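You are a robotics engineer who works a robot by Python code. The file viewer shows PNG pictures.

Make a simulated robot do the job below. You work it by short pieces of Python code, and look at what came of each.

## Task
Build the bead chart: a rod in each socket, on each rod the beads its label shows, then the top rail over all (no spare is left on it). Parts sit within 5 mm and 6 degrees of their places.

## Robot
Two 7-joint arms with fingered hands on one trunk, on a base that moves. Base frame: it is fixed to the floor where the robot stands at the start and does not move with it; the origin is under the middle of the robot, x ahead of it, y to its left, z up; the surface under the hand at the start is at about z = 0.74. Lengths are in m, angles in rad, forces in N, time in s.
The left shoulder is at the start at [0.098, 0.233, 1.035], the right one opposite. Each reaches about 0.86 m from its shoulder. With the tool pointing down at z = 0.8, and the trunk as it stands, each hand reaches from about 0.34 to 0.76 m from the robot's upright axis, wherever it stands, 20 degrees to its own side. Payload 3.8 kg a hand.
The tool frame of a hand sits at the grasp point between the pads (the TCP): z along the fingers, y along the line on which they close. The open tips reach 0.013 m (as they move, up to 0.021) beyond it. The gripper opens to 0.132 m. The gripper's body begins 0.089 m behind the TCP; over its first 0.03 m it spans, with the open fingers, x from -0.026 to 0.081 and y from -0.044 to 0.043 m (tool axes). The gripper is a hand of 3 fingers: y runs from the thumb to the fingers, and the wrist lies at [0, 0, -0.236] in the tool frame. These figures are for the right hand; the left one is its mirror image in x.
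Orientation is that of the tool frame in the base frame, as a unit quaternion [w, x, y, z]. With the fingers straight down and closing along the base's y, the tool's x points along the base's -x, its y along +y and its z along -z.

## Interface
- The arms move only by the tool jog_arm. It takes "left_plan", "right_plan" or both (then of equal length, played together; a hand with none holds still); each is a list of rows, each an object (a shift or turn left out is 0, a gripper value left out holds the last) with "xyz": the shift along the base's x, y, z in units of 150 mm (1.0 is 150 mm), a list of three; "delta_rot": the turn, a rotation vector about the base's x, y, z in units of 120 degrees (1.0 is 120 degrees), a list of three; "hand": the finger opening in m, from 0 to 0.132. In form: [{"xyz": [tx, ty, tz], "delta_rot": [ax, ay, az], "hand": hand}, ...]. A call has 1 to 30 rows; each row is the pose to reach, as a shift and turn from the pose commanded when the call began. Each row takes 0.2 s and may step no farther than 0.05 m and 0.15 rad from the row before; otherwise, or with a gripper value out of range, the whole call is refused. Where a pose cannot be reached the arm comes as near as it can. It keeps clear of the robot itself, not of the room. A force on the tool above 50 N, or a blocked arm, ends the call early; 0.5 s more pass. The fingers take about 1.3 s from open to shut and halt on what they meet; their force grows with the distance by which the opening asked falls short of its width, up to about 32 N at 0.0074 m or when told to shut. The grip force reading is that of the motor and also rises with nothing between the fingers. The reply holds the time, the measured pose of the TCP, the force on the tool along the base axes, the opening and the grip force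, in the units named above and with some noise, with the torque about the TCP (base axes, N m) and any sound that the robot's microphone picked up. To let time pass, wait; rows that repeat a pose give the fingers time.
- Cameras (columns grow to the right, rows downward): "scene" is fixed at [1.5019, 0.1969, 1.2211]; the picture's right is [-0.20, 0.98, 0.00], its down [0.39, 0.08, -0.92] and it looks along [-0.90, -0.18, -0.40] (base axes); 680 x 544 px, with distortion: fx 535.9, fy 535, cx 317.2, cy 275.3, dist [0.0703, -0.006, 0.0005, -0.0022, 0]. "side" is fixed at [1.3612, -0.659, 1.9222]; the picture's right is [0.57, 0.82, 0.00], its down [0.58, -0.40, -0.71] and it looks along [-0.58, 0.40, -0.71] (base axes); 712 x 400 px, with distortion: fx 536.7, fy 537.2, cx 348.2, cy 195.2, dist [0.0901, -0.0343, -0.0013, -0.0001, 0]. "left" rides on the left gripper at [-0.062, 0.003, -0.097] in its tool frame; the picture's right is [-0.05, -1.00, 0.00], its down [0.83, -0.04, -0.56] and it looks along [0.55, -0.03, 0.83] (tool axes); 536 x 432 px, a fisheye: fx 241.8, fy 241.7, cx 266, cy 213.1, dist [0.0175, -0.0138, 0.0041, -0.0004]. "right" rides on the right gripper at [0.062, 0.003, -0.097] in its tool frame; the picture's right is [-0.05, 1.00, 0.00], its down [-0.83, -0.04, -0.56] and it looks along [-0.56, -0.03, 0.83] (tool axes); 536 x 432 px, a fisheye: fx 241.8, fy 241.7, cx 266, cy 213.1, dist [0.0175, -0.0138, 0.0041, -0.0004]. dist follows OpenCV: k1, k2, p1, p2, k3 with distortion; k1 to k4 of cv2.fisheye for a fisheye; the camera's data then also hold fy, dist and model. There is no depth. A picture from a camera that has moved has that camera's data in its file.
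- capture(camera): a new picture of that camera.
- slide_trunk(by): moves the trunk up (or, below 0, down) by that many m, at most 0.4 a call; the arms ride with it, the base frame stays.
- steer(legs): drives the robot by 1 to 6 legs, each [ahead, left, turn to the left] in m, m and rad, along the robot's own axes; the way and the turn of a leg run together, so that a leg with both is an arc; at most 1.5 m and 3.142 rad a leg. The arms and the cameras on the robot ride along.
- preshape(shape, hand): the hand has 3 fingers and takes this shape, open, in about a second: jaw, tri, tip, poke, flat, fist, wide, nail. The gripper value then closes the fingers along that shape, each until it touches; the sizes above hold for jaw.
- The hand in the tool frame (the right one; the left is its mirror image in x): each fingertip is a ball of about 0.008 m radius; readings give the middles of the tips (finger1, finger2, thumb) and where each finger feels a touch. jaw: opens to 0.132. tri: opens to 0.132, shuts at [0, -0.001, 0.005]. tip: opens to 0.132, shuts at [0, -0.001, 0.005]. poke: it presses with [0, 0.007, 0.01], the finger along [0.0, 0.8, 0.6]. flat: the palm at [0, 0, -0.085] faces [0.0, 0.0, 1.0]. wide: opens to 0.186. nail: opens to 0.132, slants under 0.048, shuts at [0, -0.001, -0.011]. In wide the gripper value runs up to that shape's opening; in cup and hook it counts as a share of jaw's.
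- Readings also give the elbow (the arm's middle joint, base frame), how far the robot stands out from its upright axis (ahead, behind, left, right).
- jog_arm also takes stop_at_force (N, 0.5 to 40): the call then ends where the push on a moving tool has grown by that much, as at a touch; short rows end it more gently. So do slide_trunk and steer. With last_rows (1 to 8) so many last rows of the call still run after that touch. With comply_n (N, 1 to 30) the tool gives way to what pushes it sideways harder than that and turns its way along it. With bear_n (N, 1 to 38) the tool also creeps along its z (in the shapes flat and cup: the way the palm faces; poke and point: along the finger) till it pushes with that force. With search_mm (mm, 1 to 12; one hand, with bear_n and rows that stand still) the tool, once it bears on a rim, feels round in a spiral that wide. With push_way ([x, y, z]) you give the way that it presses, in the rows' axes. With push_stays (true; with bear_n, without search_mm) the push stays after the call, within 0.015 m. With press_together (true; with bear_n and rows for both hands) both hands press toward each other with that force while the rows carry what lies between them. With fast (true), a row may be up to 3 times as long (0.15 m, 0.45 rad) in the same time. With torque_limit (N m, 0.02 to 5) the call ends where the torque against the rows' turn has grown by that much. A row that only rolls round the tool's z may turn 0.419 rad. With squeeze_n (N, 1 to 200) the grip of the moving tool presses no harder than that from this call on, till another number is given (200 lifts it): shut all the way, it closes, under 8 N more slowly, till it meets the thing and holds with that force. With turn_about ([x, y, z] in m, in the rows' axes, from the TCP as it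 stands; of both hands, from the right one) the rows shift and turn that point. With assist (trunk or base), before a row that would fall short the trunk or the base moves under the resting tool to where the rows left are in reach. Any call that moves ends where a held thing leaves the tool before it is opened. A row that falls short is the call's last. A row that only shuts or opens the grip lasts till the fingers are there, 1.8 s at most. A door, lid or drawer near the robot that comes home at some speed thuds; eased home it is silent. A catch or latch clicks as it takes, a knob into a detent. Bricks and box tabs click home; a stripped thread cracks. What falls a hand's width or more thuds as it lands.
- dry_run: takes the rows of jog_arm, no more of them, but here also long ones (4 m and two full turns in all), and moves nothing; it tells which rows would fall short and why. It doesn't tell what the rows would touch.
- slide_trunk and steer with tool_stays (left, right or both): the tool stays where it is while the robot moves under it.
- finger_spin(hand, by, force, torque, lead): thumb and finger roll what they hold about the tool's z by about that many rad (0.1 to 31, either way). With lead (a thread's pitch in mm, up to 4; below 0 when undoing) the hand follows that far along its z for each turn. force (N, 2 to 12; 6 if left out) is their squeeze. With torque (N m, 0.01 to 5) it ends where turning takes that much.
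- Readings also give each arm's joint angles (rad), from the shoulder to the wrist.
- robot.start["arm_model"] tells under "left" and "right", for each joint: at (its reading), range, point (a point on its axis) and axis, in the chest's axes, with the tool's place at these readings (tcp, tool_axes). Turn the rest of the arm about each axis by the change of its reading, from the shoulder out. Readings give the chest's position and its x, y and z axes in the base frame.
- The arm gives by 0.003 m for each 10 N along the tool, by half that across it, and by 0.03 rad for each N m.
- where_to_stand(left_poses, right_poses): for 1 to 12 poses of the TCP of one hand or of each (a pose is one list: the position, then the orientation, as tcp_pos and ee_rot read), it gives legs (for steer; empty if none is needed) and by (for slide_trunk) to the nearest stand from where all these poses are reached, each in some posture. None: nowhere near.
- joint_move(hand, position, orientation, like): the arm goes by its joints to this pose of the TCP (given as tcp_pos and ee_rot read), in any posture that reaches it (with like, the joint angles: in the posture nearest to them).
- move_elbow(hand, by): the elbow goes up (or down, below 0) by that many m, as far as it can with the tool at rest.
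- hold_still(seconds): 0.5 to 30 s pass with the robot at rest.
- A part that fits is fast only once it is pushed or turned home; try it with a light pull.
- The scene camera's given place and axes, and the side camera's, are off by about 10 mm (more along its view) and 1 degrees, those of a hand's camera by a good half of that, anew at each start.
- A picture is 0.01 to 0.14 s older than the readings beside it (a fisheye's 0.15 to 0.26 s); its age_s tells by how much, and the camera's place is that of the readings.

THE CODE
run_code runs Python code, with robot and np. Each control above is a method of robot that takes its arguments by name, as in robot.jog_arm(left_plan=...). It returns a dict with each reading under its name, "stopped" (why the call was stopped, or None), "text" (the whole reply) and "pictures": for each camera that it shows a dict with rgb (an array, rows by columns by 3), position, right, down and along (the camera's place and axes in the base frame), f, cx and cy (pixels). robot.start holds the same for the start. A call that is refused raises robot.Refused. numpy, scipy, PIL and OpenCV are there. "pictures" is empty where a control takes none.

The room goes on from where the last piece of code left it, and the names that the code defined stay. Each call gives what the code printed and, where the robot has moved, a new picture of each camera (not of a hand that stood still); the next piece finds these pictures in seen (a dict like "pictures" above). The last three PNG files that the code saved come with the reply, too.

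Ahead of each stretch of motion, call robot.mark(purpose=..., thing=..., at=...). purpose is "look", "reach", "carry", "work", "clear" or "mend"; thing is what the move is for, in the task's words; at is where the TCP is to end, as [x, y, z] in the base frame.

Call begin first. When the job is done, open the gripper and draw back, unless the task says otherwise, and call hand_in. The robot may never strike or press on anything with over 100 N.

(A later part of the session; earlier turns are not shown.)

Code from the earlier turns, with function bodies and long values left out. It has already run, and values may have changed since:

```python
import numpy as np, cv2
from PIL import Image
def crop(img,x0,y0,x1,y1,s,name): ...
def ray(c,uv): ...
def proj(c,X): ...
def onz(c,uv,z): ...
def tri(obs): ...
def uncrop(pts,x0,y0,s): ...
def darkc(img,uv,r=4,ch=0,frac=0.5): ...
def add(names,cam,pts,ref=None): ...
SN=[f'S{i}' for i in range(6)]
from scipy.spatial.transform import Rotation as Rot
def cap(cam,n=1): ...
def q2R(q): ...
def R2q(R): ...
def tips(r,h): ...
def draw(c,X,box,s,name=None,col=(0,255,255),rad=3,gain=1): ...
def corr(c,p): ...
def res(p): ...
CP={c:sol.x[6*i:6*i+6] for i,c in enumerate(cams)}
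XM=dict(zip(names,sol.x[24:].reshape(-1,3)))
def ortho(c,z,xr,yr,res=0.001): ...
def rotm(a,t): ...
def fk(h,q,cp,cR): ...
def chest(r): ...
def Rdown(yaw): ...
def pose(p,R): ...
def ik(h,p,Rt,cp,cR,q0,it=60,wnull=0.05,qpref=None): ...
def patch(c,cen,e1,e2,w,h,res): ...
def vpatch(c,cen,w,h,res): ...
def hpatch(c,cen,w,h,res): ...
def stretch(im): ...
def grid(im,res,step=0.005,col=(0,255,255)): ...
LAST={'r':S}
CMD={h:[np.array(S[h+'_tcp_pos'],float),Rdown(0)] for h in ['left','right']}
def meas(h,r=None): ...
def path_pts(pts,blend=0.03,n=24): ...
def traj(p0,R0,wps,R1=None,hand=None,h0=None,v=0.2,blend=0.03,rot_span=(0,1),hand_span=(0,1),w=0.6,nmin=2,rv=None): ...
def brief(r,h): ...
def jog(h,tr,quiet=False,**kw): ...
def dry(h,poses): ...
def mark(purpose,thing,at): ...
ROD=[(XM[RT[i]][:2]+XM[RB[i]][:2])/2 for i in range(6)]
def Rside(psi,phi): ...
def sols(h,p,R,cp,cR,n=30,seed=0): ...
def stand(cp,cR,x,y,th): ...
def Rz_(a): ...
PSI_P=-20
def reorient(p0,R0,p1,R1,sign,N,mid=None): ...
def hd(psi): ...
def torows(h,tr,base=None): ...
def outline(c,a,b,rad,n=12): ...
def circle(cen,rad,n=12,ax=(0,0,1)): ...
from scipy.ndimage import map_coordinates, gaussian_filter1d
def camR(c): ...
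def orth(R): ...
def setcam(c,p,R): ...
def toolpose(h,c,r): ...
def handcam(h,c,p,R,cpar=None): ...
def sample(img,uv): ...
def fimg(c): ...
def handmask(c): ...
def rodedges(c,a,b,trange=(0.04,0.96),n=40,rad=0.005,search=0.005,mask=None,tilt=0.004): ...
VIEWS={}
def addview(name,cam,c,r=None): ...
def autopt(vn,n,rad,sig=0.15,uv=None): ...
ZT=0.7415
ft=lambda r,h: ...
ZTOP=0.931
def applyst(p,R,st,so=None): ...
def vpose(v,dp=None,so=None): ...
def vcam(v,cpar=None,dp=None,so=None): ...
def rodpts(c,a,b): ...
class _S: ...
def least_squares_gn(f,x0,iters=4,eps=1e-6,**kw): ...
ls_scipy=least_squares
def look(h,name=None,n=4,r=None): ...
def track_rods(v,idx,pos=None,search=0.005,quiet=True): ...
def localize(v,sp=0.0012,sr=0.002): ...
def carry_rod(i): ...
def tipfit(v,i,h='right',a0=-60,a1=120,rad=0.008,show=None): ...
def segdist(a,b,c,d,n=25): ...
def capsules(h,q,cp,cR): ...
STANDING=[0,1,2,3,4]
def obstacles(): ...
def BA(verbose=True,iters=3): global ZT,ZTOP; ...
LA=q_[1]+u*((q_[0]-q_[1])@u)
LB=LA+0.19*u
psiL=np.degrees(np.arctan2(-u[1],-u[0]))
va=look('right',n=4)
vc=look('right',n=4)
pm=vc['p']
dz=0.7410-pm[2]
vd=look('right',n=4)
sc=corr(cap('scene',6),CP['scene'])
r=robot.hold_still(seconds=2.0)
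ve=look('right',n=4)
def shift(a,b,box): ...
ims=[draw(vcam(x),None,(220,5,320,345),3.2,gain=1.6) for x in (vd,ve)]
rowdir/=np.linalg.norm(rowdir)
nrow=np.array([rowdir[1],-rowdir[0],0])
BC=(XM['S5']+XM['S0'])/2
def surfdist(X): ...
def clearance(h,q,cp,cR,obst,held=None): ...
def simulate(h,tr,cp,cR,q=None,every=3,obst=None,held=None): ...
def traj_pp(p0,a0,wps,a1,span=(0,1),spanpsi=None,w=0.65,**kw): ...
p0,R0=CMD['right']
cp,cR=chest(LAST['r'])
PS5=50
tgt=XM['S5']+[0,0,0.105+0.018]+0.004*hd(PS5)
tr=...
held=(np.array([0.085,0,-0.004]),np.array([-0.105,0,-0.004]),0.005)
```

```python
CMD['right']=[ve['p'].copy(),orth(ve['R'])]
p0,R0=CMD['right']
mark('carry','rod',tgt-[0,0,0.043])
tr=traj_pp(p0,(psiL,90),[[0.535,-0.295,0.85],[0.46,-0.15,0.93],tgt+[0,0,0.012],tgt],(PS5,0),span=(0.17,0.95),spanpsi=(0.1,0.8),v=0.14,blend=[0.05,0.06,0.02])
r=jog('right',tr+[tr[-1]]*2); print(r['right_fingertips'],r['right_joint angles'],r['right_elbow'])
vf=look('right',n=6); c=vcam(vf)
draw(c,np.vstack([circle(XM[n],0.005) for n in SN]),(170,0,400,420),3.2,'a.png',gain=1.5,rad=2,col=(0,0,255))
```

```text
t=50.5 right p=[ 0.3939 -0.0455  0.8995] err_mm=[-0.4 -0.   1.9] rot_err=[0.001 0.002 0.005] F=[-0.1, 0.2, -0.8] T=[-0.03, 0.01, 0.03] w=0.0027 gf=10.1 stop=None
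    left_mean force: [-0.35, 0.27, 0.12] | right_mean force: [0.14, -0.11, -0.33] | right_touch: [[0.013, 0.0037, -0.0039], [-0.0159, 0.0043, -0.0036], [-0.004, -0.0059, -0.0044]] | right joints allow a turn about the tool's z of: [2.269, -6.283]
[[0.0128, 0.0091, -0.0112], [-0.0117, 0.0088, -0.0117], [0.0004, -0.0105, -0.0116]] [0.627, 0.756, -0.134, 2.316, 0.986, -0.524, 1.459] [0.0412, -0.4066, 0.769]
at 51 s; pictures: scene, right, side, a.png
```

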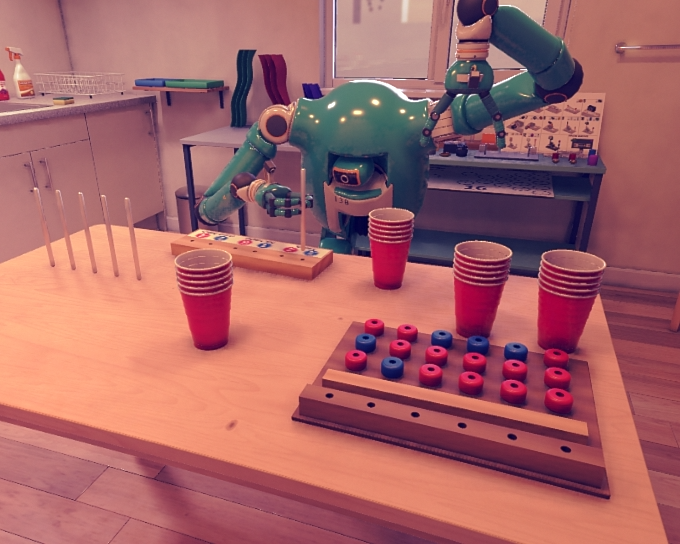

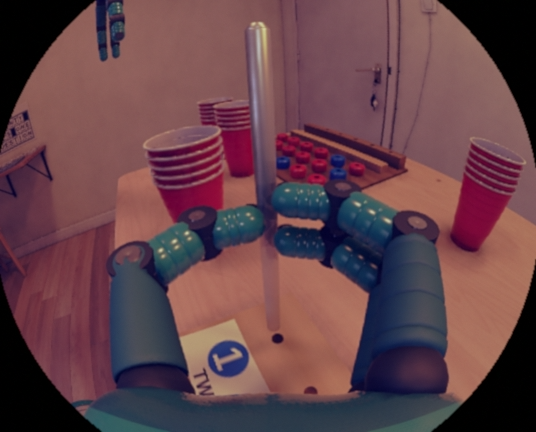

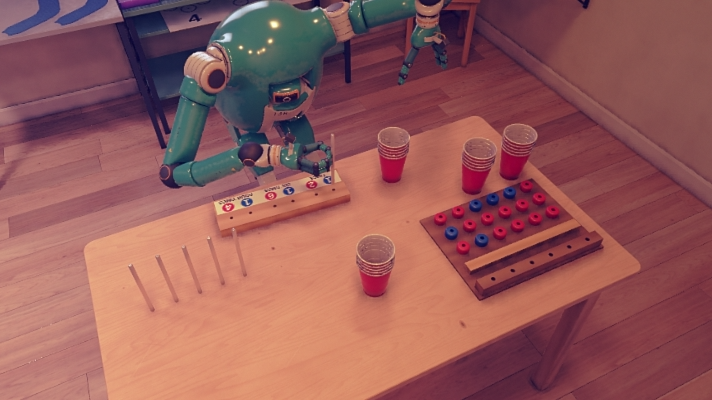

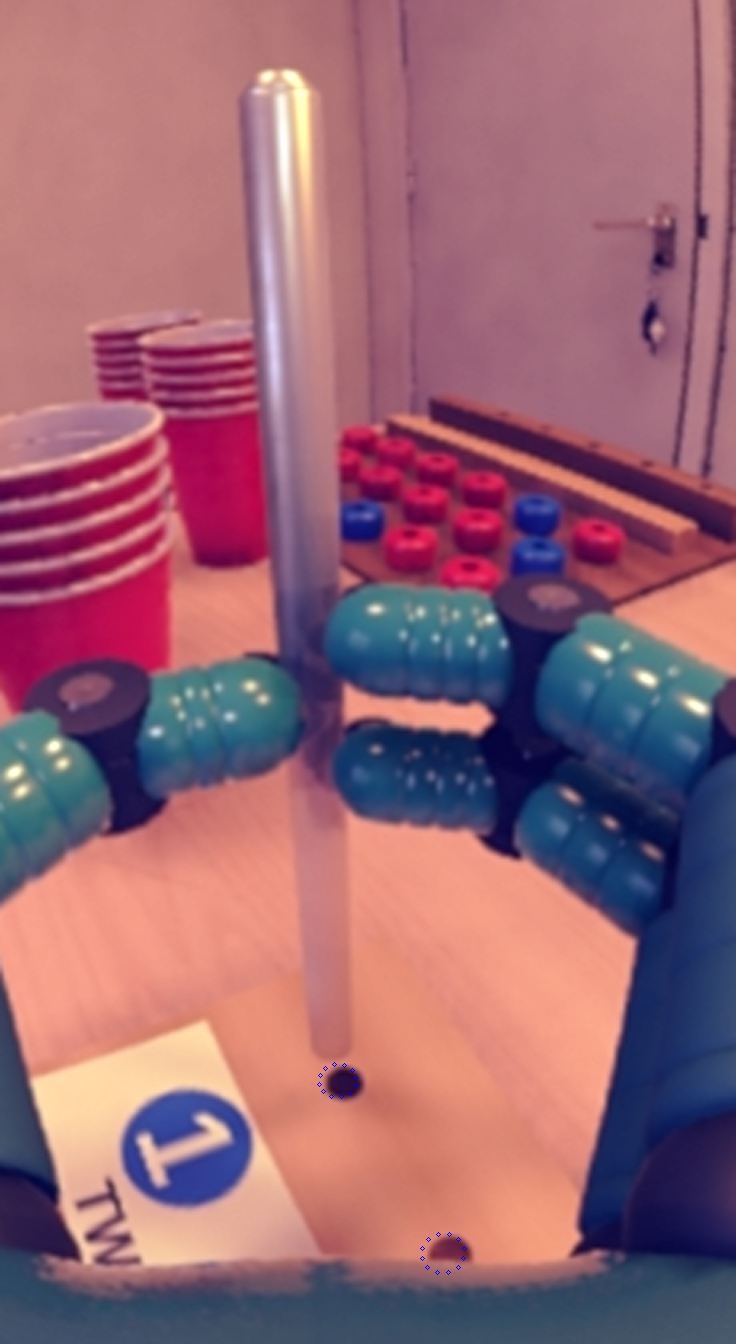

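```python
TAP=0.0035
def support(E,a,campos):
    d=E-campos; d/=np.linalg.norm(d); e=a-(a@d)*d; e/=np.linalg.norm(e); rd=e-(e@a)*a; rd/=np.linalg.norm(rd)
    c1=E+0.003*rd; c2=E-TAP*a+0.005*rd
    f=lambda X:((X-campos)@e)/((X-campos)@d)
    return (c1 if f(c1)>=f(c2) else c2),e,d
def endedge(c,E,a,search=0.004):
    X,e,d=support(E,a,c['position']); s=np.cross(d,e); o=np.arange(-search,search,0.00005)
    pr=np.mean([sample(fimg(c),proj(c,X+o[:,None]*e+s*k)) for k in (-0.001,0,0.001)],0)
    px=np.linalg.norm(proj(c,X+e*0.001)-proj(c,X))/20
    g=np.linalg.norm(gaussian_filter1d(pr,0.6/px,axis=0,order=1),axis=1)/px
    # outermost clear edge
    pk=[i for i in range(1,len(o)-1) if g[i]>=g[i-1] and g[i]>g[i+1] and g[i]>0.45*g.max()]
    if not pk: return None,0
    m=max(pk,key=lambda i:g[i]*np.exp(-0.5*(o[i]/(0.8*search))**2))
    return proj(c,X+o[m]*e)[0],g[m]
def heldrod(v,x0,z0=-0.0035,zs=0.0007,verbose=True,ends=(1,1)):
    """rod in the tool frame: returns bottom, top"""
    cc=handcam(v['cam'],v['c'],np.zeros(3),np.eye(3)); m=handmask(cc)
    def AB(x):
        a=np.array([1,x[3],x[4]]); a/=np.linalg.norm(a); o=np.array([0,x[1],x[2]]); return o+a*x[0],o+a*(x[0]+0.19),a
    x=np.array([x0,0,z0,0,0.])
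    for it in range(3):
        A,B,a=AB(x); sr=0.004 if it==0 else 0.0015
        e=rodedges(cc,A,B,n=60,trange=(0.03,0.97),mask=m,search=sr,tilt=0.008 if it==0 else 0.002)
        D=ray(cc,e[:,:2]); ua=ub=None
        if it>0:
            ub,gb=endedge(cc,B,a,0.004 if it==1 else 0.0015); ua,ga=endedge(cc,A,-a,0.003 if it==1 else 0.0015)
        def f(x):
            A,B,a=AB(x); n=np.cross(a,A-cc['position']); n/=np.linalg.norm(n)
            r=[(D@n)*cc['f']/(0.05*np.sqrt(len(D))),[(x[2]-z0)/zs,x[4]/0.02,(x[0]-x0)/0.005]]
            for uu,E,ax,sg,use in ((ua,A,-a,0.4,ends[0]),(ub,B,a,0.4,ends[1])):
                if uu is not None and use:
                    X,e_,d=support(E,ax,cc['position']); dd=ray(cc,uu)[0]; r.append([((dd-(X-cc['position'])/np.linalg.norm(X-cc['position']))@e_)*cc['f']/sg])
            return np.concatenate(r)
        s=least_squares_gn(f,x); x=s.x
    A,B,a=AB(x)
    if verbose: print('held: bottom',np.round(A*1000,1),'top',np.round(B*1000,1),'tilt deg',np.round(np.degrees(x[3:]),2),'n',len(e),'w',np.round(np.median(e[:,3])*1000,2),'cost',round(2*s.cost,1),'edge',round(ga,1),round(gb,1))
    v['ends']=(ua,ub)
    return A,B
def holecentre(c,X,rad=0.005,arc=None,search=0.003):
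    """fit the rim of a dark round hole on the level plane through X"""
    X=np.array(X,float); img=fimg(c); cen=X[:2].copy(); rr=rad
    for it in range(3):
        sr=search if it==0 else 0.0012; o=np.arange(rr-sr,rr+sr,0.00005); E=[]
        for a in np.radians(np.arange(0,360,10) if arc is None else np.arange(arc[0],arc[1],5)):
            dv=np.array([np.cos(a),np.sin(a)]); Xs=np.c_[cen+o[:,None]*dv,np.full(len(o),X[2])]
            pr=sample(c['rgb'].astype(np.float32),proj(c,Xs))[:,0]; g=gaussian_filter1d(pr,6,order=1); m=g.argmax()
            if 2<m<len(o)-3 and g[m]>0.35:
                w=np.clip(g-0.5*g[m],0,None); E.append(cen+dv*(w*o).sum()/w.sum())
        E=np.array(E); s=ls_scipy(lambda x:np.r_[(np.linalg.norm(E-x[:2],axis=1)-x[2])*1e4,(x[2]-rad)*(1e4 if arc is None else 5e4)],np.r_[cen,rr],loss='soft_l1',x_scale=0.001); cen=s.x[:2]; rr=s.x[2]
    return np.r_[cen,X[2]],rr,len(E),np.std(s.fun[:-1])/10
A,B=heldrod(ve,-0.105); A,B=heldrod(vf,-0.105)
c=vcam(vf); p,R=vpose(vf)
H,rr,n,sd=holecentre(c,XM['S5']); print(H,rr,n,sd)
Aw,Bw=p+R@A,p+R@B; print('tip',Aw,'top',Bw,'tip-hole',(Aw-H)*1000,'tilt',np.degrees((Bw-Aw)[:2]/0.19))
a=draw(c,np.r_[rodpts(c,Aw,Bw),circle(H,rr,16)],(250,305,300,355),14,gain=1.5,rad=2,col=(0,0,255)); b=draw(c,rodpts(c,Aw,Bw),(233,5,283,55),14,gain=1.3,rad=2,col=(0,0,255))
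Image.fromarray(np.hstack([a,b])).save('a.png')
sc=corr(cap('scene',6),CP['scene']); sd_=corr(cap('side',6),CP['side'])
for cx in (sc,sd_):
    e=rodedges(cx,Aw,Bw,mask=handmask(cx))
    if e is not None: print(len(e),np.round(e[:,2],2),np.round(e[:,4]*1000,1))
```

```text
held: bottom [-106.4   -0.1   -1.8] top [83.5 -0.3 -4.4] tilt deg [-0.07 -0.78] n 28 w 9.9 cost 5.9 edge 11.1 12.2
held: bottom [-105.2   -0.7   -5.4] top [84.8 -0.8 -2.4] tilt deg [-0.02  0.91] n 35 w 9.89 cost 4.9 edge 9.8 33.8
[ 0.3925 -0.0502  0.7746] 0.004733086184725457 36 0.04173861266882792
tip [ 0.39   -0.0488  0.7942] top [ 0.3925 -0.0464  0.9842] tip-hole [-2.4398  1.4612 19.636 ] tilt [0.7578 0.7264]
11 [0.04 0.06 0.09 0.11 0.13 0.16 0.18 0.21 0.25 0.28 0.75] [-1.5 -1.5 -1.5 -1.3 -1.3 -1.3 -1.3 -1.1 -1.5 -1.1 -1.7]
12 [0.04 0.11 0.13 0.16 0.18 0.21 0.23 0.87 0.89 0.91 0.94 0.96] [ 1.   0.3  0.6  0.5  0.6  0.3  0.3 -1.6 -1.6 -1.4 -1.4 -1.6]
at 51 s; pictures: a.png
```

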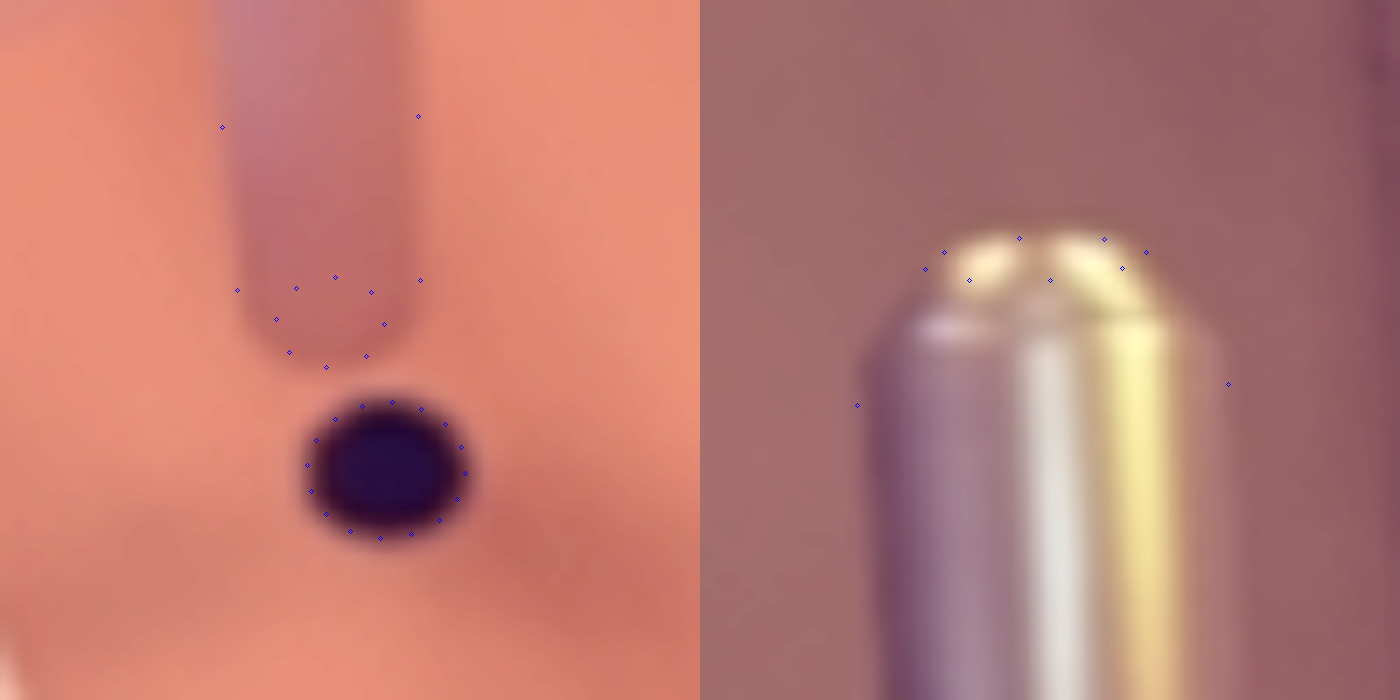

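```python
def insert_plan(v,A,B,H,depth=0.03,extra_tip=np.zeros(3),extra_tilt=np.zeros(2),h='right'):
    p,R=vpose(v); Aw,Bw=p+R@A+extra_tip,p+R@B; ax=(Bw-Aw)/np.linalg.norm(Bw-Aw); ax[:2]+=extra_tilt
    dR=Rot.from_rotvec(np.cross(ax,[0,0,1])).as_matrix()
    pc,Rc=CMD[h]; lever=Aw-p; hgt=Aw[2]-H[2]
    def at(tip,f): 
        d=Rot.from_rotvec(np.cross(ax,[0,0,1])*f).as_matrix(); return (pc+(tip-d@lever)-p,d@Rc,None)
    zs=np.arange(hgt-0.004,-depth-1e-6,-0.005); tr=[]
    for k,z in enumerate(zs):
        f=min(1,(k+1)/2); tip=np.r_[Aw[:2]+(H[:2]-Aw[:2])*f,H[2]+z]; tr.append(at(tip,f))
    return tr,zs
tr,zs=insert_plan(vf,A,B,H,extra_tip=-0.0005*hd(PS5),extra_tilt=np.radians(0.1)*hd(PS5)[:2]); print(zs)
cp,cR=chest(LAST['r']); simulate('right',tr,cp,cR,every=20)
z_start=vf['p'][2]; h_start=(p+R@A)[2]-H[2]
r=jog('right',tr,stop_at_force=3)
print('tip depth if no slip',z_start-r['right_tcp_pos'][2]-h_start, r['right_fingertips'])
vg=look('right',n=6); c=vcam(vg)
draw(c,np.vstack([circle(XM[n],0.005) for n in SN]),(170,0,400,420),3.2,'a.png',gain=1.5,rad=2,col=(0,0,255))
```

```text
[ 0.0156  0.0106  0.0056  0.0006 -0.0044 -0.0094 -0.0144 -0.0194 -0.0244 -0.0294]
9 [ 0.57  0.82 -0.26  2.21  1.09 -0.29  1.27] 0.0 0.0 elbow [ 0.02 -0.42  0.78] [('brk', (0.013, 'table')), ('fore', (0.015, 'table'))]
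t=53.3 right p=[ 0.3956 -0.0485  0.8538] err_mm=[0. 0. 0.] rot_err=[ 0.004 -0.001  0.003] F=[-0.5, -0.8, -0.6] T=[-0.04, 0.0, 0.01] w=0.0 gf=10.5 stop=stopped in row 10 (right hand): the force on the tool changed by as much as was asked; the commanded pose now lies on the row's line, as far along as the tool got
    right joints allow a turn about the tool's z of: [2.269, -6.283] | stopped in row 10 (right hand): the force on the tool changed by as much as was asked; the commanded pose now lies on the row's line, as far along as the tool got
tip depth if no slip 0.025901424596147193 [[0.0121, 0.0043, -0.0126], [-0.0121, 0.0035, -0.0133], [0.0, -0.0049, -0.0146]]
at 53 s; pictures: scene, right, side, a.png
```

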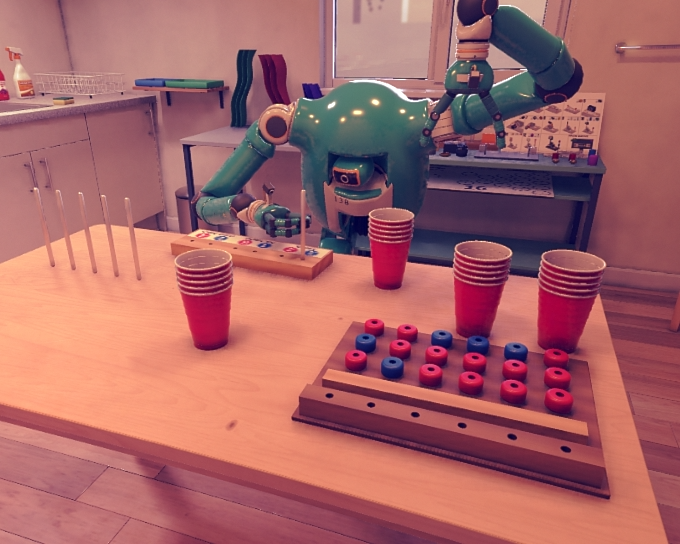

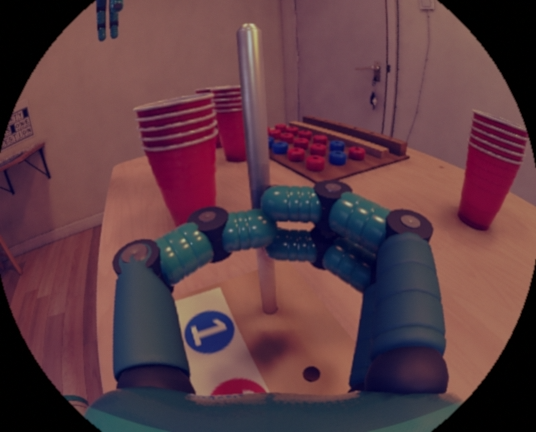

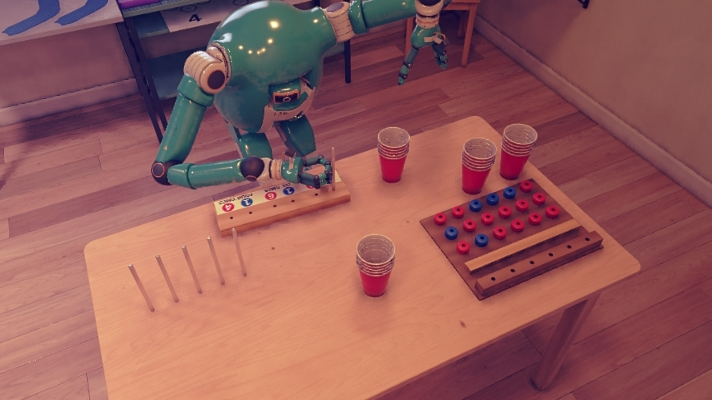

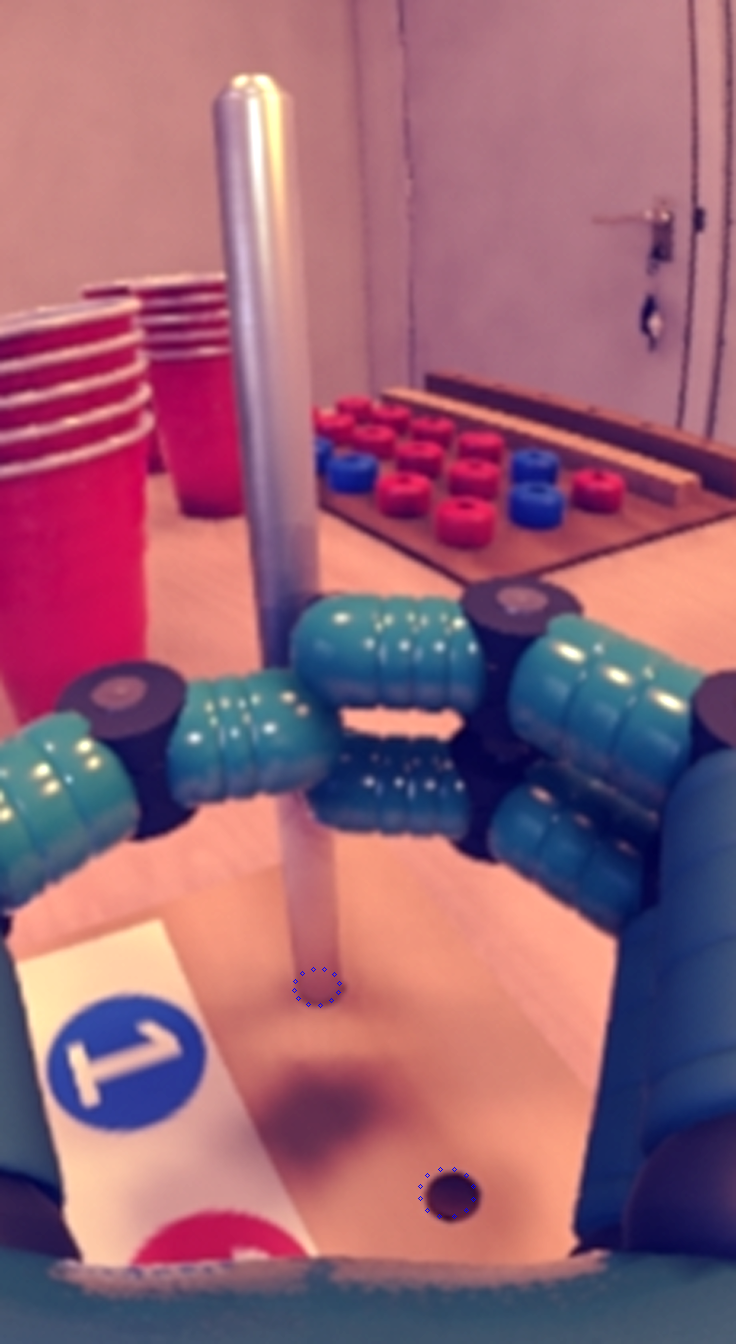

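```python
def fitrod(cs,base,top,verbose=True,topcams=(0,),fixbase=0.001):
    """standing rod through 'base' (socket mouth); returns mouth point, top"""
    base=np.array(base,float); x=np.r_[base[:2],top]
    for it in range(3):
        a=np.r_[x[:2],base[2]]; b=x[2:5]; ax=(b-a)/np.linalg.norm(b-a); obs=[]
        for k,c in enumerate(cs):
            e=rodedges(c,a,b,n=50,trange=(0.03,0.96),mask=handmask(c) if c.get('usemask',True) else None,search=0.005 if it==0 else 0.002,tilt=0.008 if it==0 else 0.002)
            ub=endedge(c,b,ax,0.006 if it==1 else 0.002)[0] if (it>0 and k in topcams) else None
            obs.append((c,None if e is None else ray(c,e[:,:2]),ub))
        def f(x):
            a=np.r_[x[:2],base[2]]; b=x[2:5]; ax=(b-a)/np.linalg.norm(b-a); r=[(x[:2]-base[:2])/fixbase,[(x[4]-top[2])/0.01],(x[2:4]-x[:2])/0.01]
            for c,D,ub in obs:
                if D is not None:
                    n=np.cross(ax,a-c['position']); n/=np.linalg.norm(n); r.append((D@n)*c['f']/(0.12*np.sqrt(len(D))))
                if ub is not None:
                    X,e_,d=support(b,ax,c['position']); r.append([((ray(c,ub)[0]-(X-c['position'])/np.linalg.norm(X-c['position']))@e_)*c['f']/0.4])
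            return np.concatenate(r)
        s=least_squares_gn(f,x); x=s.x
    a=np.r_[x[:2],base[2]]; b=x[2:5]
    if verbose: print('rod mouth',a,'top',b,'lean mm',np.round((b-a)[:2]*1000,1),'depth',round(0.19-np.linalg.norm(b-a),4),'cost',round(2*s.cost,1),[None if o[1] is None else len(o[1]) for o in obs])
    return a,b
VIEWS['g']=vg; print(autopt('g','S4',13,0.2)); 
c=vcam(vg); H4,rr,_,_=holecentre(c,XM['S4']); print(H4,rr); vg['pts']['S4']=(proj(c,H4)[0],0.2); localize(vg); c=vcam(vg)
sc=corr(cap('scene',8),CP['scene']); sd_=corr(cap('side',8),CP['side'])
for cx,nm in ((sc,'scene'),(sd_,'side')):
    print(nm,[np.round(darkc(cx['rgb'],VIEWS['0'+nm]['pts'][n][0],3)-VIEWS['0'+nm]['pts'][n][0],2) for n in SN[:5]])
a,b=fitrod([c,sc,sd_],XM['S5'],XM['S5']+[0,0,0.165])
a_=draw(sc,rodpts(sc,a,b),(270,175,340,270),10,gain=1.2,rad=2,col=(0,0,255)); b_=draw(sd_,rodpts(sd_,a,b),(295,125,365,220),10,gain=1.2,rad=2,col=(0,0,255))
Image.fromarray(np.hstack([a_,b_])).save('a.png')
```

```text
[2.  0.9]
[ 0.3783 -0.1031  0.7746] 0.004999666902519734
loc dp [-0.2  1.3  0.2  0.3  0.1 -0.1] cost 1.3 sd [0.4 0.3 1.1 2.  2.  2. ]
scene [array([ 0., -0.]), array([ 0.01, -0.  ]), array([-0.01,  0.01]), array([-0.07, -0.  ]), array([ 0.03, -0.01])]
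side [array([ 0., -0.]), array([ 0.01, -0.  ]), array([ 0.04, -0.02]), array([-0.05,  0.  ]), array([ 0.01, -0.05])]
rod mouth [ 0.3912 -0.0484  0.7746] top [ 0.393  -0.0437  0.9393] lean mm [1.8 4.7] depth 0.0252 cost 4.8 [26, 17, 10]
at 53 s; pictures: a.png
```

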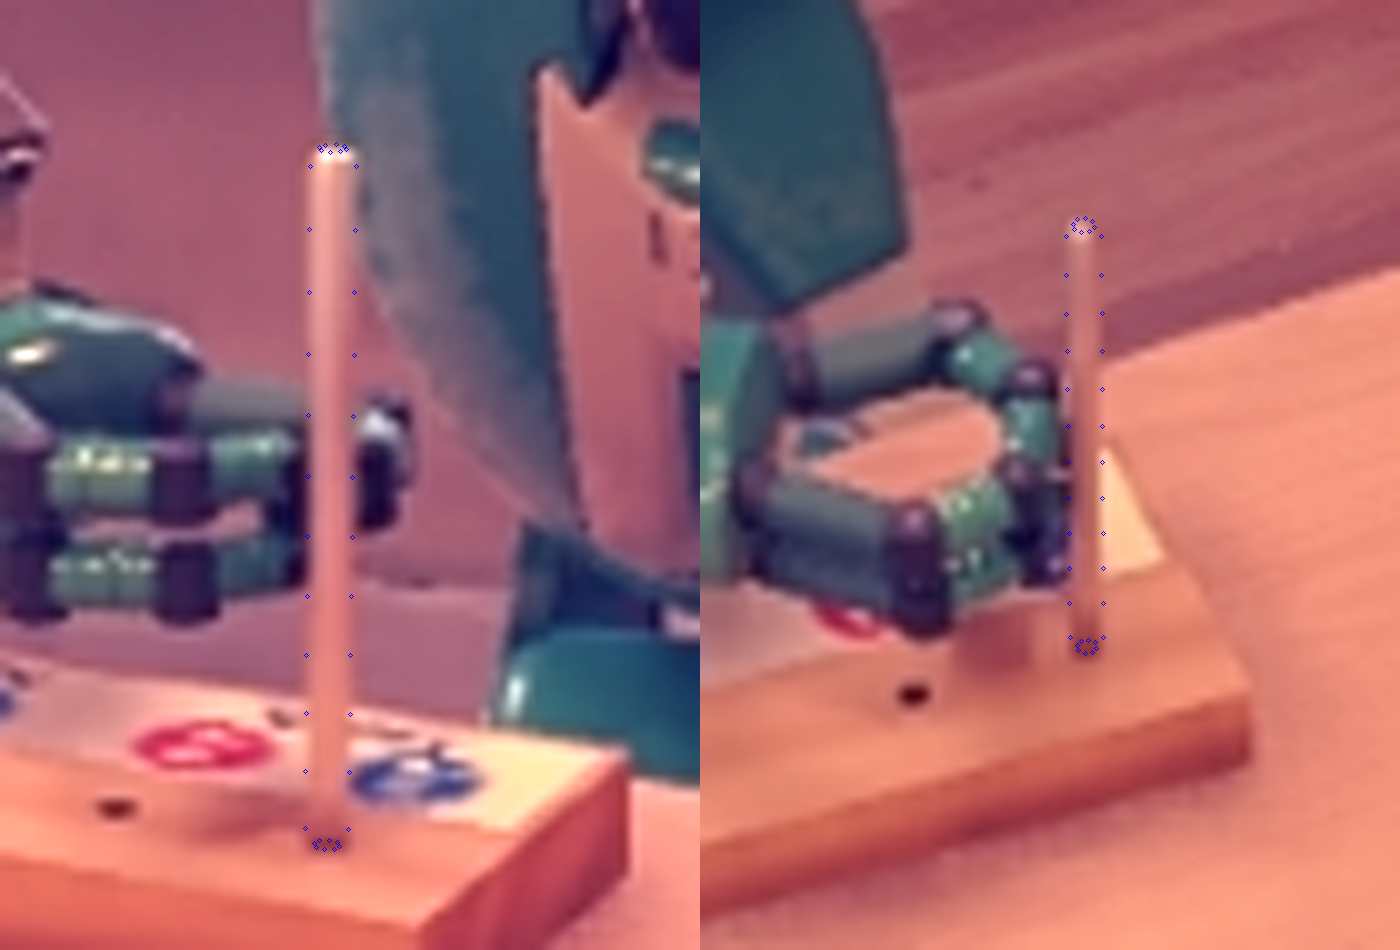

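```python
VIEWS.pop('g'); PLACED=[5]
pg,Rg=vpose(vg); OFF=pg-(vg['p']); print(OFF)
CMD['right']=[vg['p'].copy(),orth(vg['R'])]
p0,R0=CMD['right']; R1=Rside(PS5,0)
top=b.copy(); tgt=top-R1@np.array([-0.020,0.021,-0.012])-OFF+[0,0,0.008]
mark('work','rod',tgt-[0,0,0.008])
back=-0.018*hd(PS5)
w1=p0+back+[0,0,0.01]; w2=np.r_[(p0+back)[:2]*0.5+(tgt-0.03*hd(PS5))[:2]*0.5,tgt[2]+0.004]
tr=traj(p0,R0,[w1,w2,tgt],R1,hand=0.022,v=0.12,blend=[0.01,0.012]); tr+=[tr[-1]]*2
cp,cR=chest(LAST['r']); simulate('right',tr,cp,cR,every=20)
r=jog('right',tr); print(r['right_fingertips'])
vh=look('right',n=6); c=vcam(vh); vh['dp'][:3]=OFF; c=vcam(vh)
sc=corr(cap('scene',8),CP['scene']); sd_=corr(cap('side',8),CP['side'])
a2,b2=fitrod([sc,c,sd_],XM['S5'],b)
draw(c,rodpts(c,a2,b2),(220,170,380,390),5,'a.png',gain=1.5,rad=2,col=(0,0,255))
p,R=vpose(vh); print('top in tool',R.T@(b2-p))
```

```text
[-0.0002  0.0013  0.0002]
10 [ 0.8   0.69 -0.09  2.43  0.84 -0.78  1.71] 0.0 0.0 elbow [ 0.09 -0.38  0.77] [('knuckles', (0.003, 'set5')), ('upper', (0.044, 'table'))]
t=55.6 right p=[ 0.3849 -0.0205  0.9676] err_mm=[0.1 1.8 0.5] rot_err=[0.    0.    0.004] F=[-0.9, 0.1, -0.2] T=[-0.04, 0.05, 0.0] w=0.021 gf=0.1 stop=None
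    left_mean force: [0.16, 0.12, -0.1] | right_mean force: [-0.29, -0.17, -0.01] | right joints allow a turn about the tool's z of: [2.094, -6.283]
[[0.0112, 0.0186, -0.0102], [-0.0116, 0.0187, -0.0113], [0.0004, -0.0204, -0.0117]]
rod mouth [ 0.3915 -0.0483  0.7746] top [ 0.3907 -0.0493  0.9372] lean mm [-0.8 -1. ] depth 0.0274 cost 2.8 [17, 50, 31]
top in tool [-0.0304  0.0242 -0.0193]
at 56 s; pictures: scene, right, side, a.png
```

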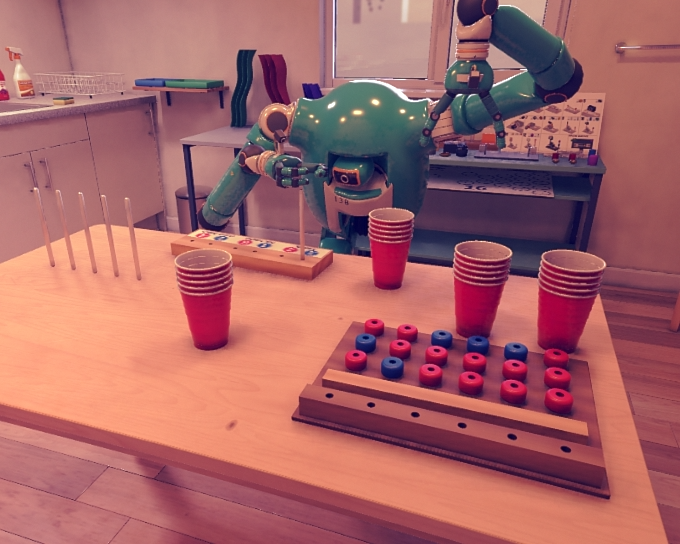

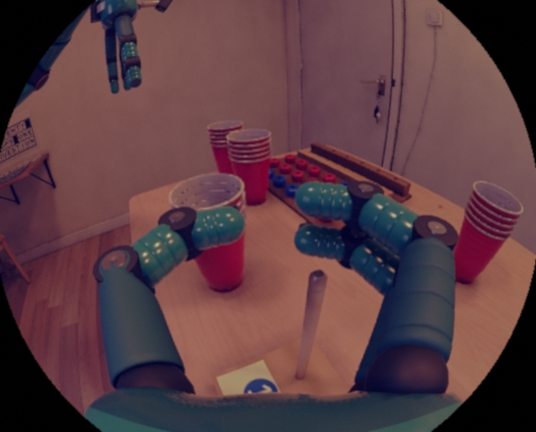

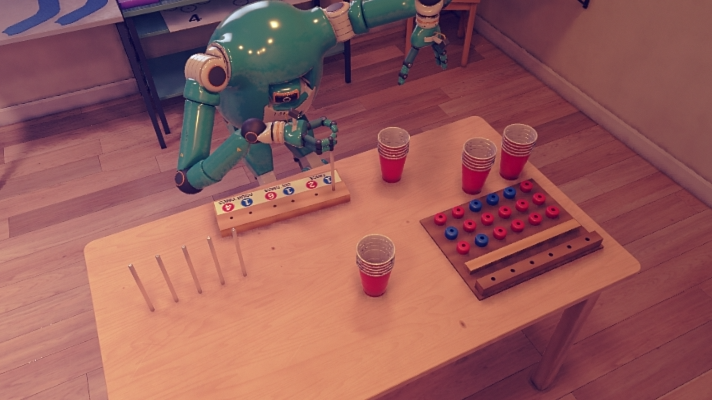

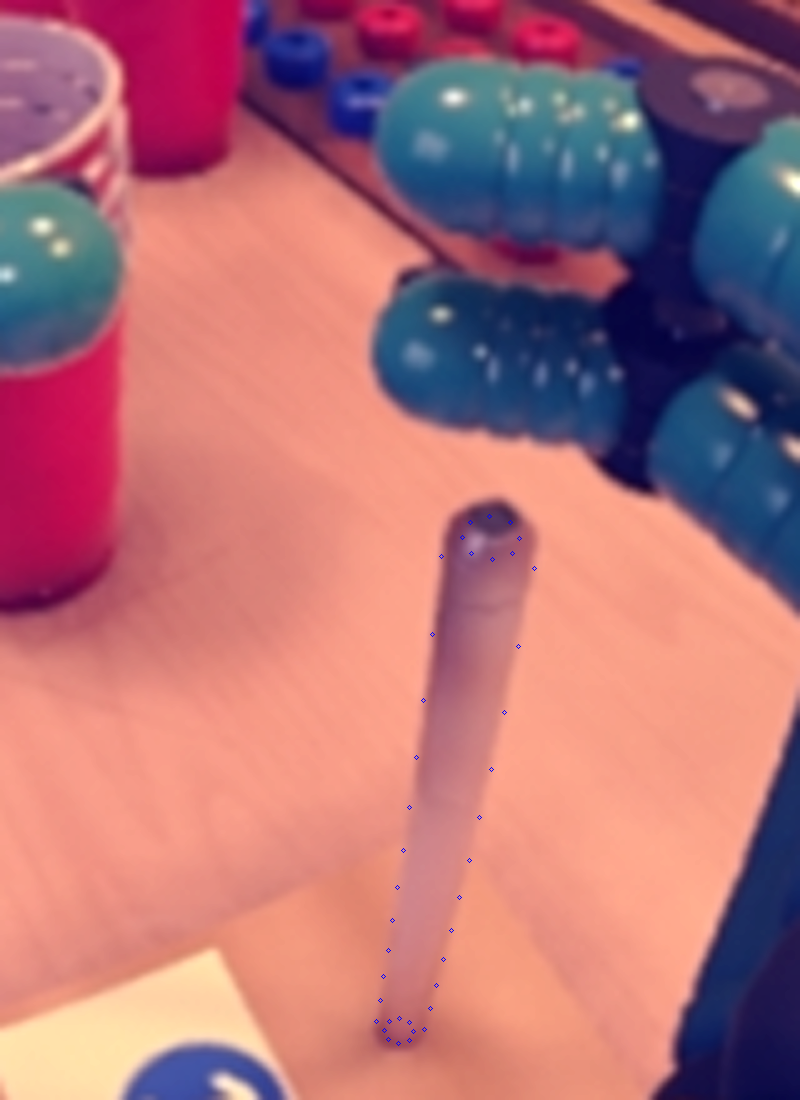

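```python
a2,b2=fitrod([c,sc,sd_],XM['S5'],XM['S5']+[0,0,0.165])
p0,R0=CMD['right']; t=R.T@(b2-p); d=R@np.array([0,t[1]-0.022,t[2]+0.012]); print(t,d)
tr=[(p0+d*0.6+[0,0,-0.001],R0,None),(p0+d+[0,0,-0.003],R0,None)]+[(p0+d+[0,0,-0.003-0.002*k],R0,None) for k in range(1,9)]
r=jog('right',tr,stop_at_force=10)
vi=look('right',n=4); vi['dp'][:3]=OFF
sc=corr(cap('scene',8),CP['scene']); sd_=corr(cap('side',8),CP['side'])
a3,b3=fitrod([sc,vcam(vi),sd_],XM['S5'],b2,topcams=())
print(r['right_fingertips'])
```

```text
rod mouth [ 0.3915 -0.0483  0.7746] top [ 0.3906 -0.0493  0.9395] lean mm [-0.8 -1. ] depth 0.0251 cost 2.4 [50, 17, 32]
[-0.0281  0.0242 -0.0193] [-0.003 -0.007  0.   ]
t=58.2 right p=[ 0.3803 -0.0264  0.9551] err_mm=[0. 0. 0.] rot_err=[-0.007 -0.009  0.003] F=[0.0, 0.0, 3.1] T=[-0.06, -0.02, -0.01] w=0.021 gf=0.0 stop=stopped in row 10 (right hand): the force on the tool changed by as much as was asked; the commanded pose now lies on the row's line, as far along as the tool got
    right_touch: [-, [-0.0185, 0.0216, -0.011], -] | right joints allow a turn about the tool's z of: [2.094, -6.283] | stopped in row 10 (right hand): the force on the tool changed by as much as was asked; the commanded pose now lies on the row's line, as far along as the tool got
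rod mouth [ 0.3905 -0.0482  0.7746] top [ 0.3908 -0.0479  0.9395] lean mm [0.3 0.3] depth 0.0251 cost 4.2 [10, 49, 34]
[[0.0112, 0.0186, -0.0102], [-0.0116, 0.0187, -0.0113], [0.0004, -0.0204, -0.0117]]
at 58 s; pictures: scene, right, side
```

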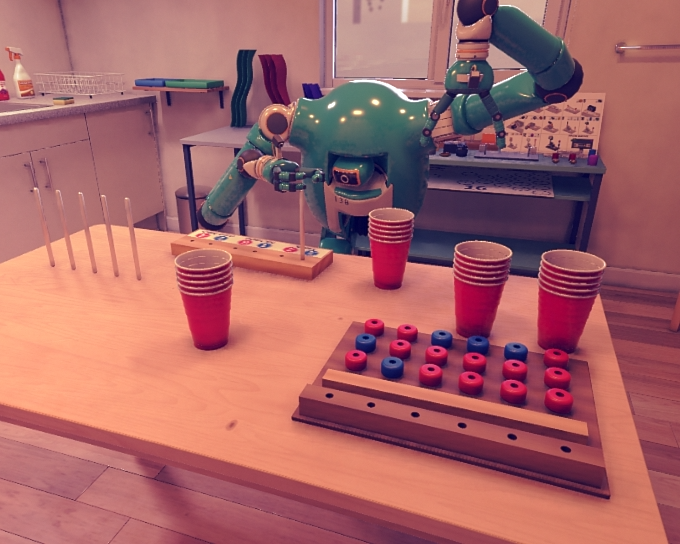

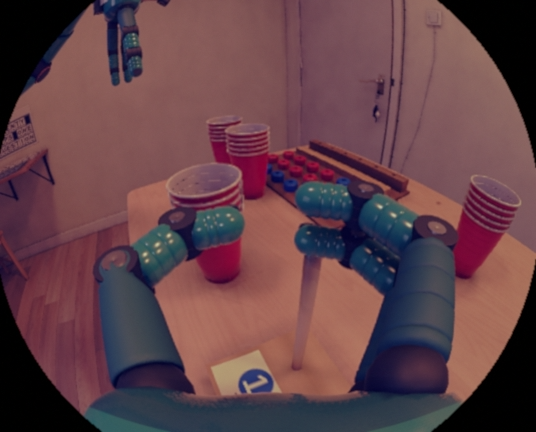

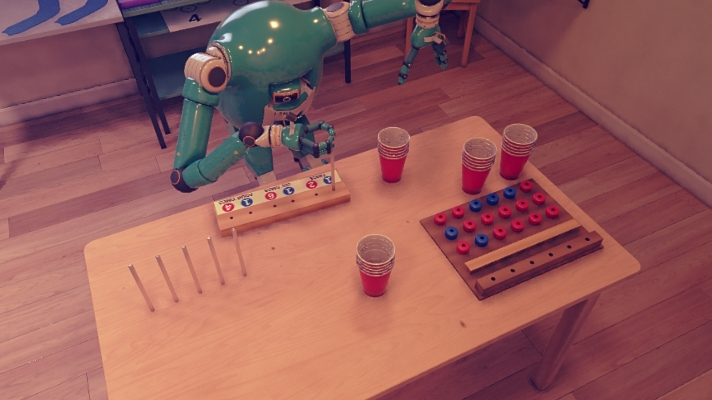

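```python
ZG=0.862; Rp=Rside(PSI_P,0)
CMD['right']=[vi['p'].copy()+[0,0,-0.0007],Rside(PS5,0)]
sc_before=VIEWS['0scene']
def goto_pre(i,first,psi0,via=None):
    p0,R0=CMD['right']; pre=np.array([*ROD[i],ZG])-0.028*hd(PSI_P)
    mark('reach','rod',pre+0.035*hd(PSI_P))
    wps=list(first)+[pre-0.035*hd(PSI_P)+[0,0.01,0.005],pre]
    tr=traj_pp(p0,(psi0,0),wps,(PSI_P,0),spanpsi=(0.2,0.88),v=0.18,blend=[0.015]*len(first)+[0.03]); tr=[(p,R,0.022) for p,R,g in tr]; tr+=[tr[-1]]*2
    return tr
p0,R0=CMD['right']
tr=goto_pre(4,[p0+[0,0,0.014],p0+[0.005,-0.07,0.012]],PS5)
cp,cR=chest(LAST['r']); q=simulate('right',tr,cp,cR,every=2)
```

```text
1 [ 0.75  0.75 -0.02  2.43  0.94 -0.74  1.67] 0.0 0.0 elbow [ 0.08 -0.4   0.78] [('knuckles', (0.019, 'set5')), ('fore', (0.056, 'table'))]
3 [ 0.63  0.9   0.09  2.39  1.19 -0.61  1.53] 0.0 0.0 elbow [ 0.05 -0.44  0.81] [('knuckles', (0.049, 'set5')), ('fore', (0.085, 'table'))]
5 [ 0.5   0.88  0.19  2.4   1.12 -0.59  1.54] 0.0 0.0 elbow [ 0.01 -0.45  0.8 ] [('knuckles', (0.069, 'set5')), ('fore', (0.094, 'table'))]
7 [ 0.43  0.73  0.26  2.44  0.85 -0.66  1.65] 0.0 0.0 elbow [-0.02 -0.42  0.77] [('knuckles', (0.091, 'set5')), ('fore', (0.094, 'table'))]
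9 [ 0.41  0.54  0.29  2.48  0.54 -0.77  1.72] 0.0 0.0 elbow [-0.04 -0.37  0.73] [('brk', (0.088, 'table')), ('fore', (0.092, 'table'))]
11 [ 0.43  0.34  0.3   2.48  0.25 -0.82  1.73] 0.0 0.0 elbow [-0.04 -0.31  0.71] [('brk', (0.071, 'table')), ('wrist', (0.081, 'table'))]
13 [ 0.47  0.18  0.32  2.43 -0.   -0.82  1.73] 0.0 0.0 elbow [-0.04 -0.26  0.69] [('brk', (0.055, 'table')), ('wrist', (0.065, 'table'))]
15 [ 0.52  0.1   0.38  2.34 -0.16 -0.77  1.75] 0.0 0.0 elbow [-0.02 -0.23  0.69] [('brk', (0.039, 'table')), ('fore', (0.045, 'table'))]
17 [ 0.56  0.18  0.44  2.21 -0.09 -0.71  1.76] 0.0 0.0 elbow [-0.   -0.26  0.7 ] [('fore', (0.019, 'table')), ('brk', (0.03, 'table'))]
19 [ 0.58  0.19  0.44  2.18 -0.09 -0.7   1.76] 0.0 0.0 elbow [ 0.   -0.26  0.7 ] [('fore', (0.016, 'table')), ('brk', (0.029, 'table'))]
20 [ 0.58  0.19  0.44  2.18 -0.09 -0.7   1.76] 0.0 0.0 elbow [ 0.   -0.26  0.7 ] [('fore', (0.016, 'table')), ('brk', (0.029, 'table'))]
at 58 s; pictures: none, as the robot has not moved
```

```python
ZG=0.888
tr=goto_pre(4,[p0+[0,0,0.014],p0+[0.005,-0.07,0.012]],PS5)
r=jog('right',tr); print(r['right_fingertips'],r['right_joint angles'],r['right_elbow'])
cp,cR=chest(r); print(clearance('right',r['right_joint angles'],cp+[0.033,-0.012,0],cR,obstacles()))
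def rod_rel(i,name=None):
    v=look('right',name,n=5); track_rods(v,[k for k in STANDING],quiet=True); c=vcam(v)
    # top end of the rod gives the height, its foot and the neighbours the distance
    v['pts']={}
    top=np.array([*ROD[i],ZTOP]); bot=np.array([*ROD[i],ZT]); up=np.array([0,0,1.])
    ub,g=endedge(c,top,up,0.004); Xs=support(top,up,c['position'])[0]; XM['_t']=Xs; 
    if ub is not None: v['pts']['_t']=(ub,0.8)
    p,R=localize(v); v['pts']={}
    t=R.T@(np.array([*ROD[i],p[2]])-p); e=v['rods'].get(i)
    print('rod in tool',np.round(t*1000,1),'rods seen',{k:len(e_) for k,e_ in v['rods'].items()},'width',None if e is None else np.round(np.median(e[:,3])*1000,2))
    return v,p,R
v,p,R=rod_rel(4); c=vcam(v)
draw(c,np.vstack([rodpts(c,[*ROD[i],ZT],[*ROD[i],ZTOP]) for i in STANDING]),(170,90,500,340),4,'a.png',gain=1.5,rad=2,col=(0,0,255))
sc=corr(cap('scene',8),CP['scene']); sd_=corr(cap('side',8),CP['side'])
a3,b3=fitrod([sc,sd_],XM['S5'],b2,topcams=(0,1))
a_=draw(sc,rodpts(sc,XM['S5'],XM['S5']+[0,0,0.165]),(270,175,340,270),10,gain=1.2,rad=2,col=(0,0,255)); b_=draw(sd_,rodpts(sd_,XM['S5'],XM['S5']+[0,0,0.165]),(295,125,365,220),10,gain=1.2,rad=2,col=(0,0,255))
Image.fromarray(np.hstack([a_,b_])).save('b.png')
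```

```text
t=62.5 right p=[ 0.4672 -0.3957  0.8878] err_mm=[ 0.5 -1.9 -0.2] rot_err=[0.002 0.001 0.001] F=[0.6, -0.3, 0.3] T=[-0.01, -0.03, 0.0] w=0.021 gf=0.0 stop=None
    left_mean force: [0.23, 0.35, -0.09] | right_mean force: [-0.08, -0.03, -0.23] | right joints allow a turn about the tool's z of: [3.491, -6.283]
[[0.0112, 0.0186, -0.0102], [-0.0116, 0.0187, -0.0113], [0.0004, -0.0204, -0.0117]] [0.59, 0.286, 0.415, 2.225, -0.103, -0.801, 1.855] [0.0104, -0.2889, 0.704]
{'upper': (0.1, 'table'), 'fore': (0.01, 'table'), 'wrist': (0.06, 'rod4'), 'cam': (0.074, 'rod4'), 'brk': (0.056, 'table'), 'knuckles': (-0.0, 'rod4')}
loc dp [ 0.   0.7  0.6  0.5 -0.9 -0.1] cost 6.1 sd [0.4 0.2 0.4 1.5 1.7 1.5]
rod in tool [ 0.1 -1.1 27.4] rods seen {0: 27, 3: 15, 4: 35} width 9.67
rod mouth [ 0.3912 -0.0482  0.7746] top [ 0.3909 -0.049   0.9378] lean mm [-0.3 -0.8] depth 0.0268 cost 1.6 [22, 30]
at 63 s; pictures: scene, right, side, a.png, b.png
```

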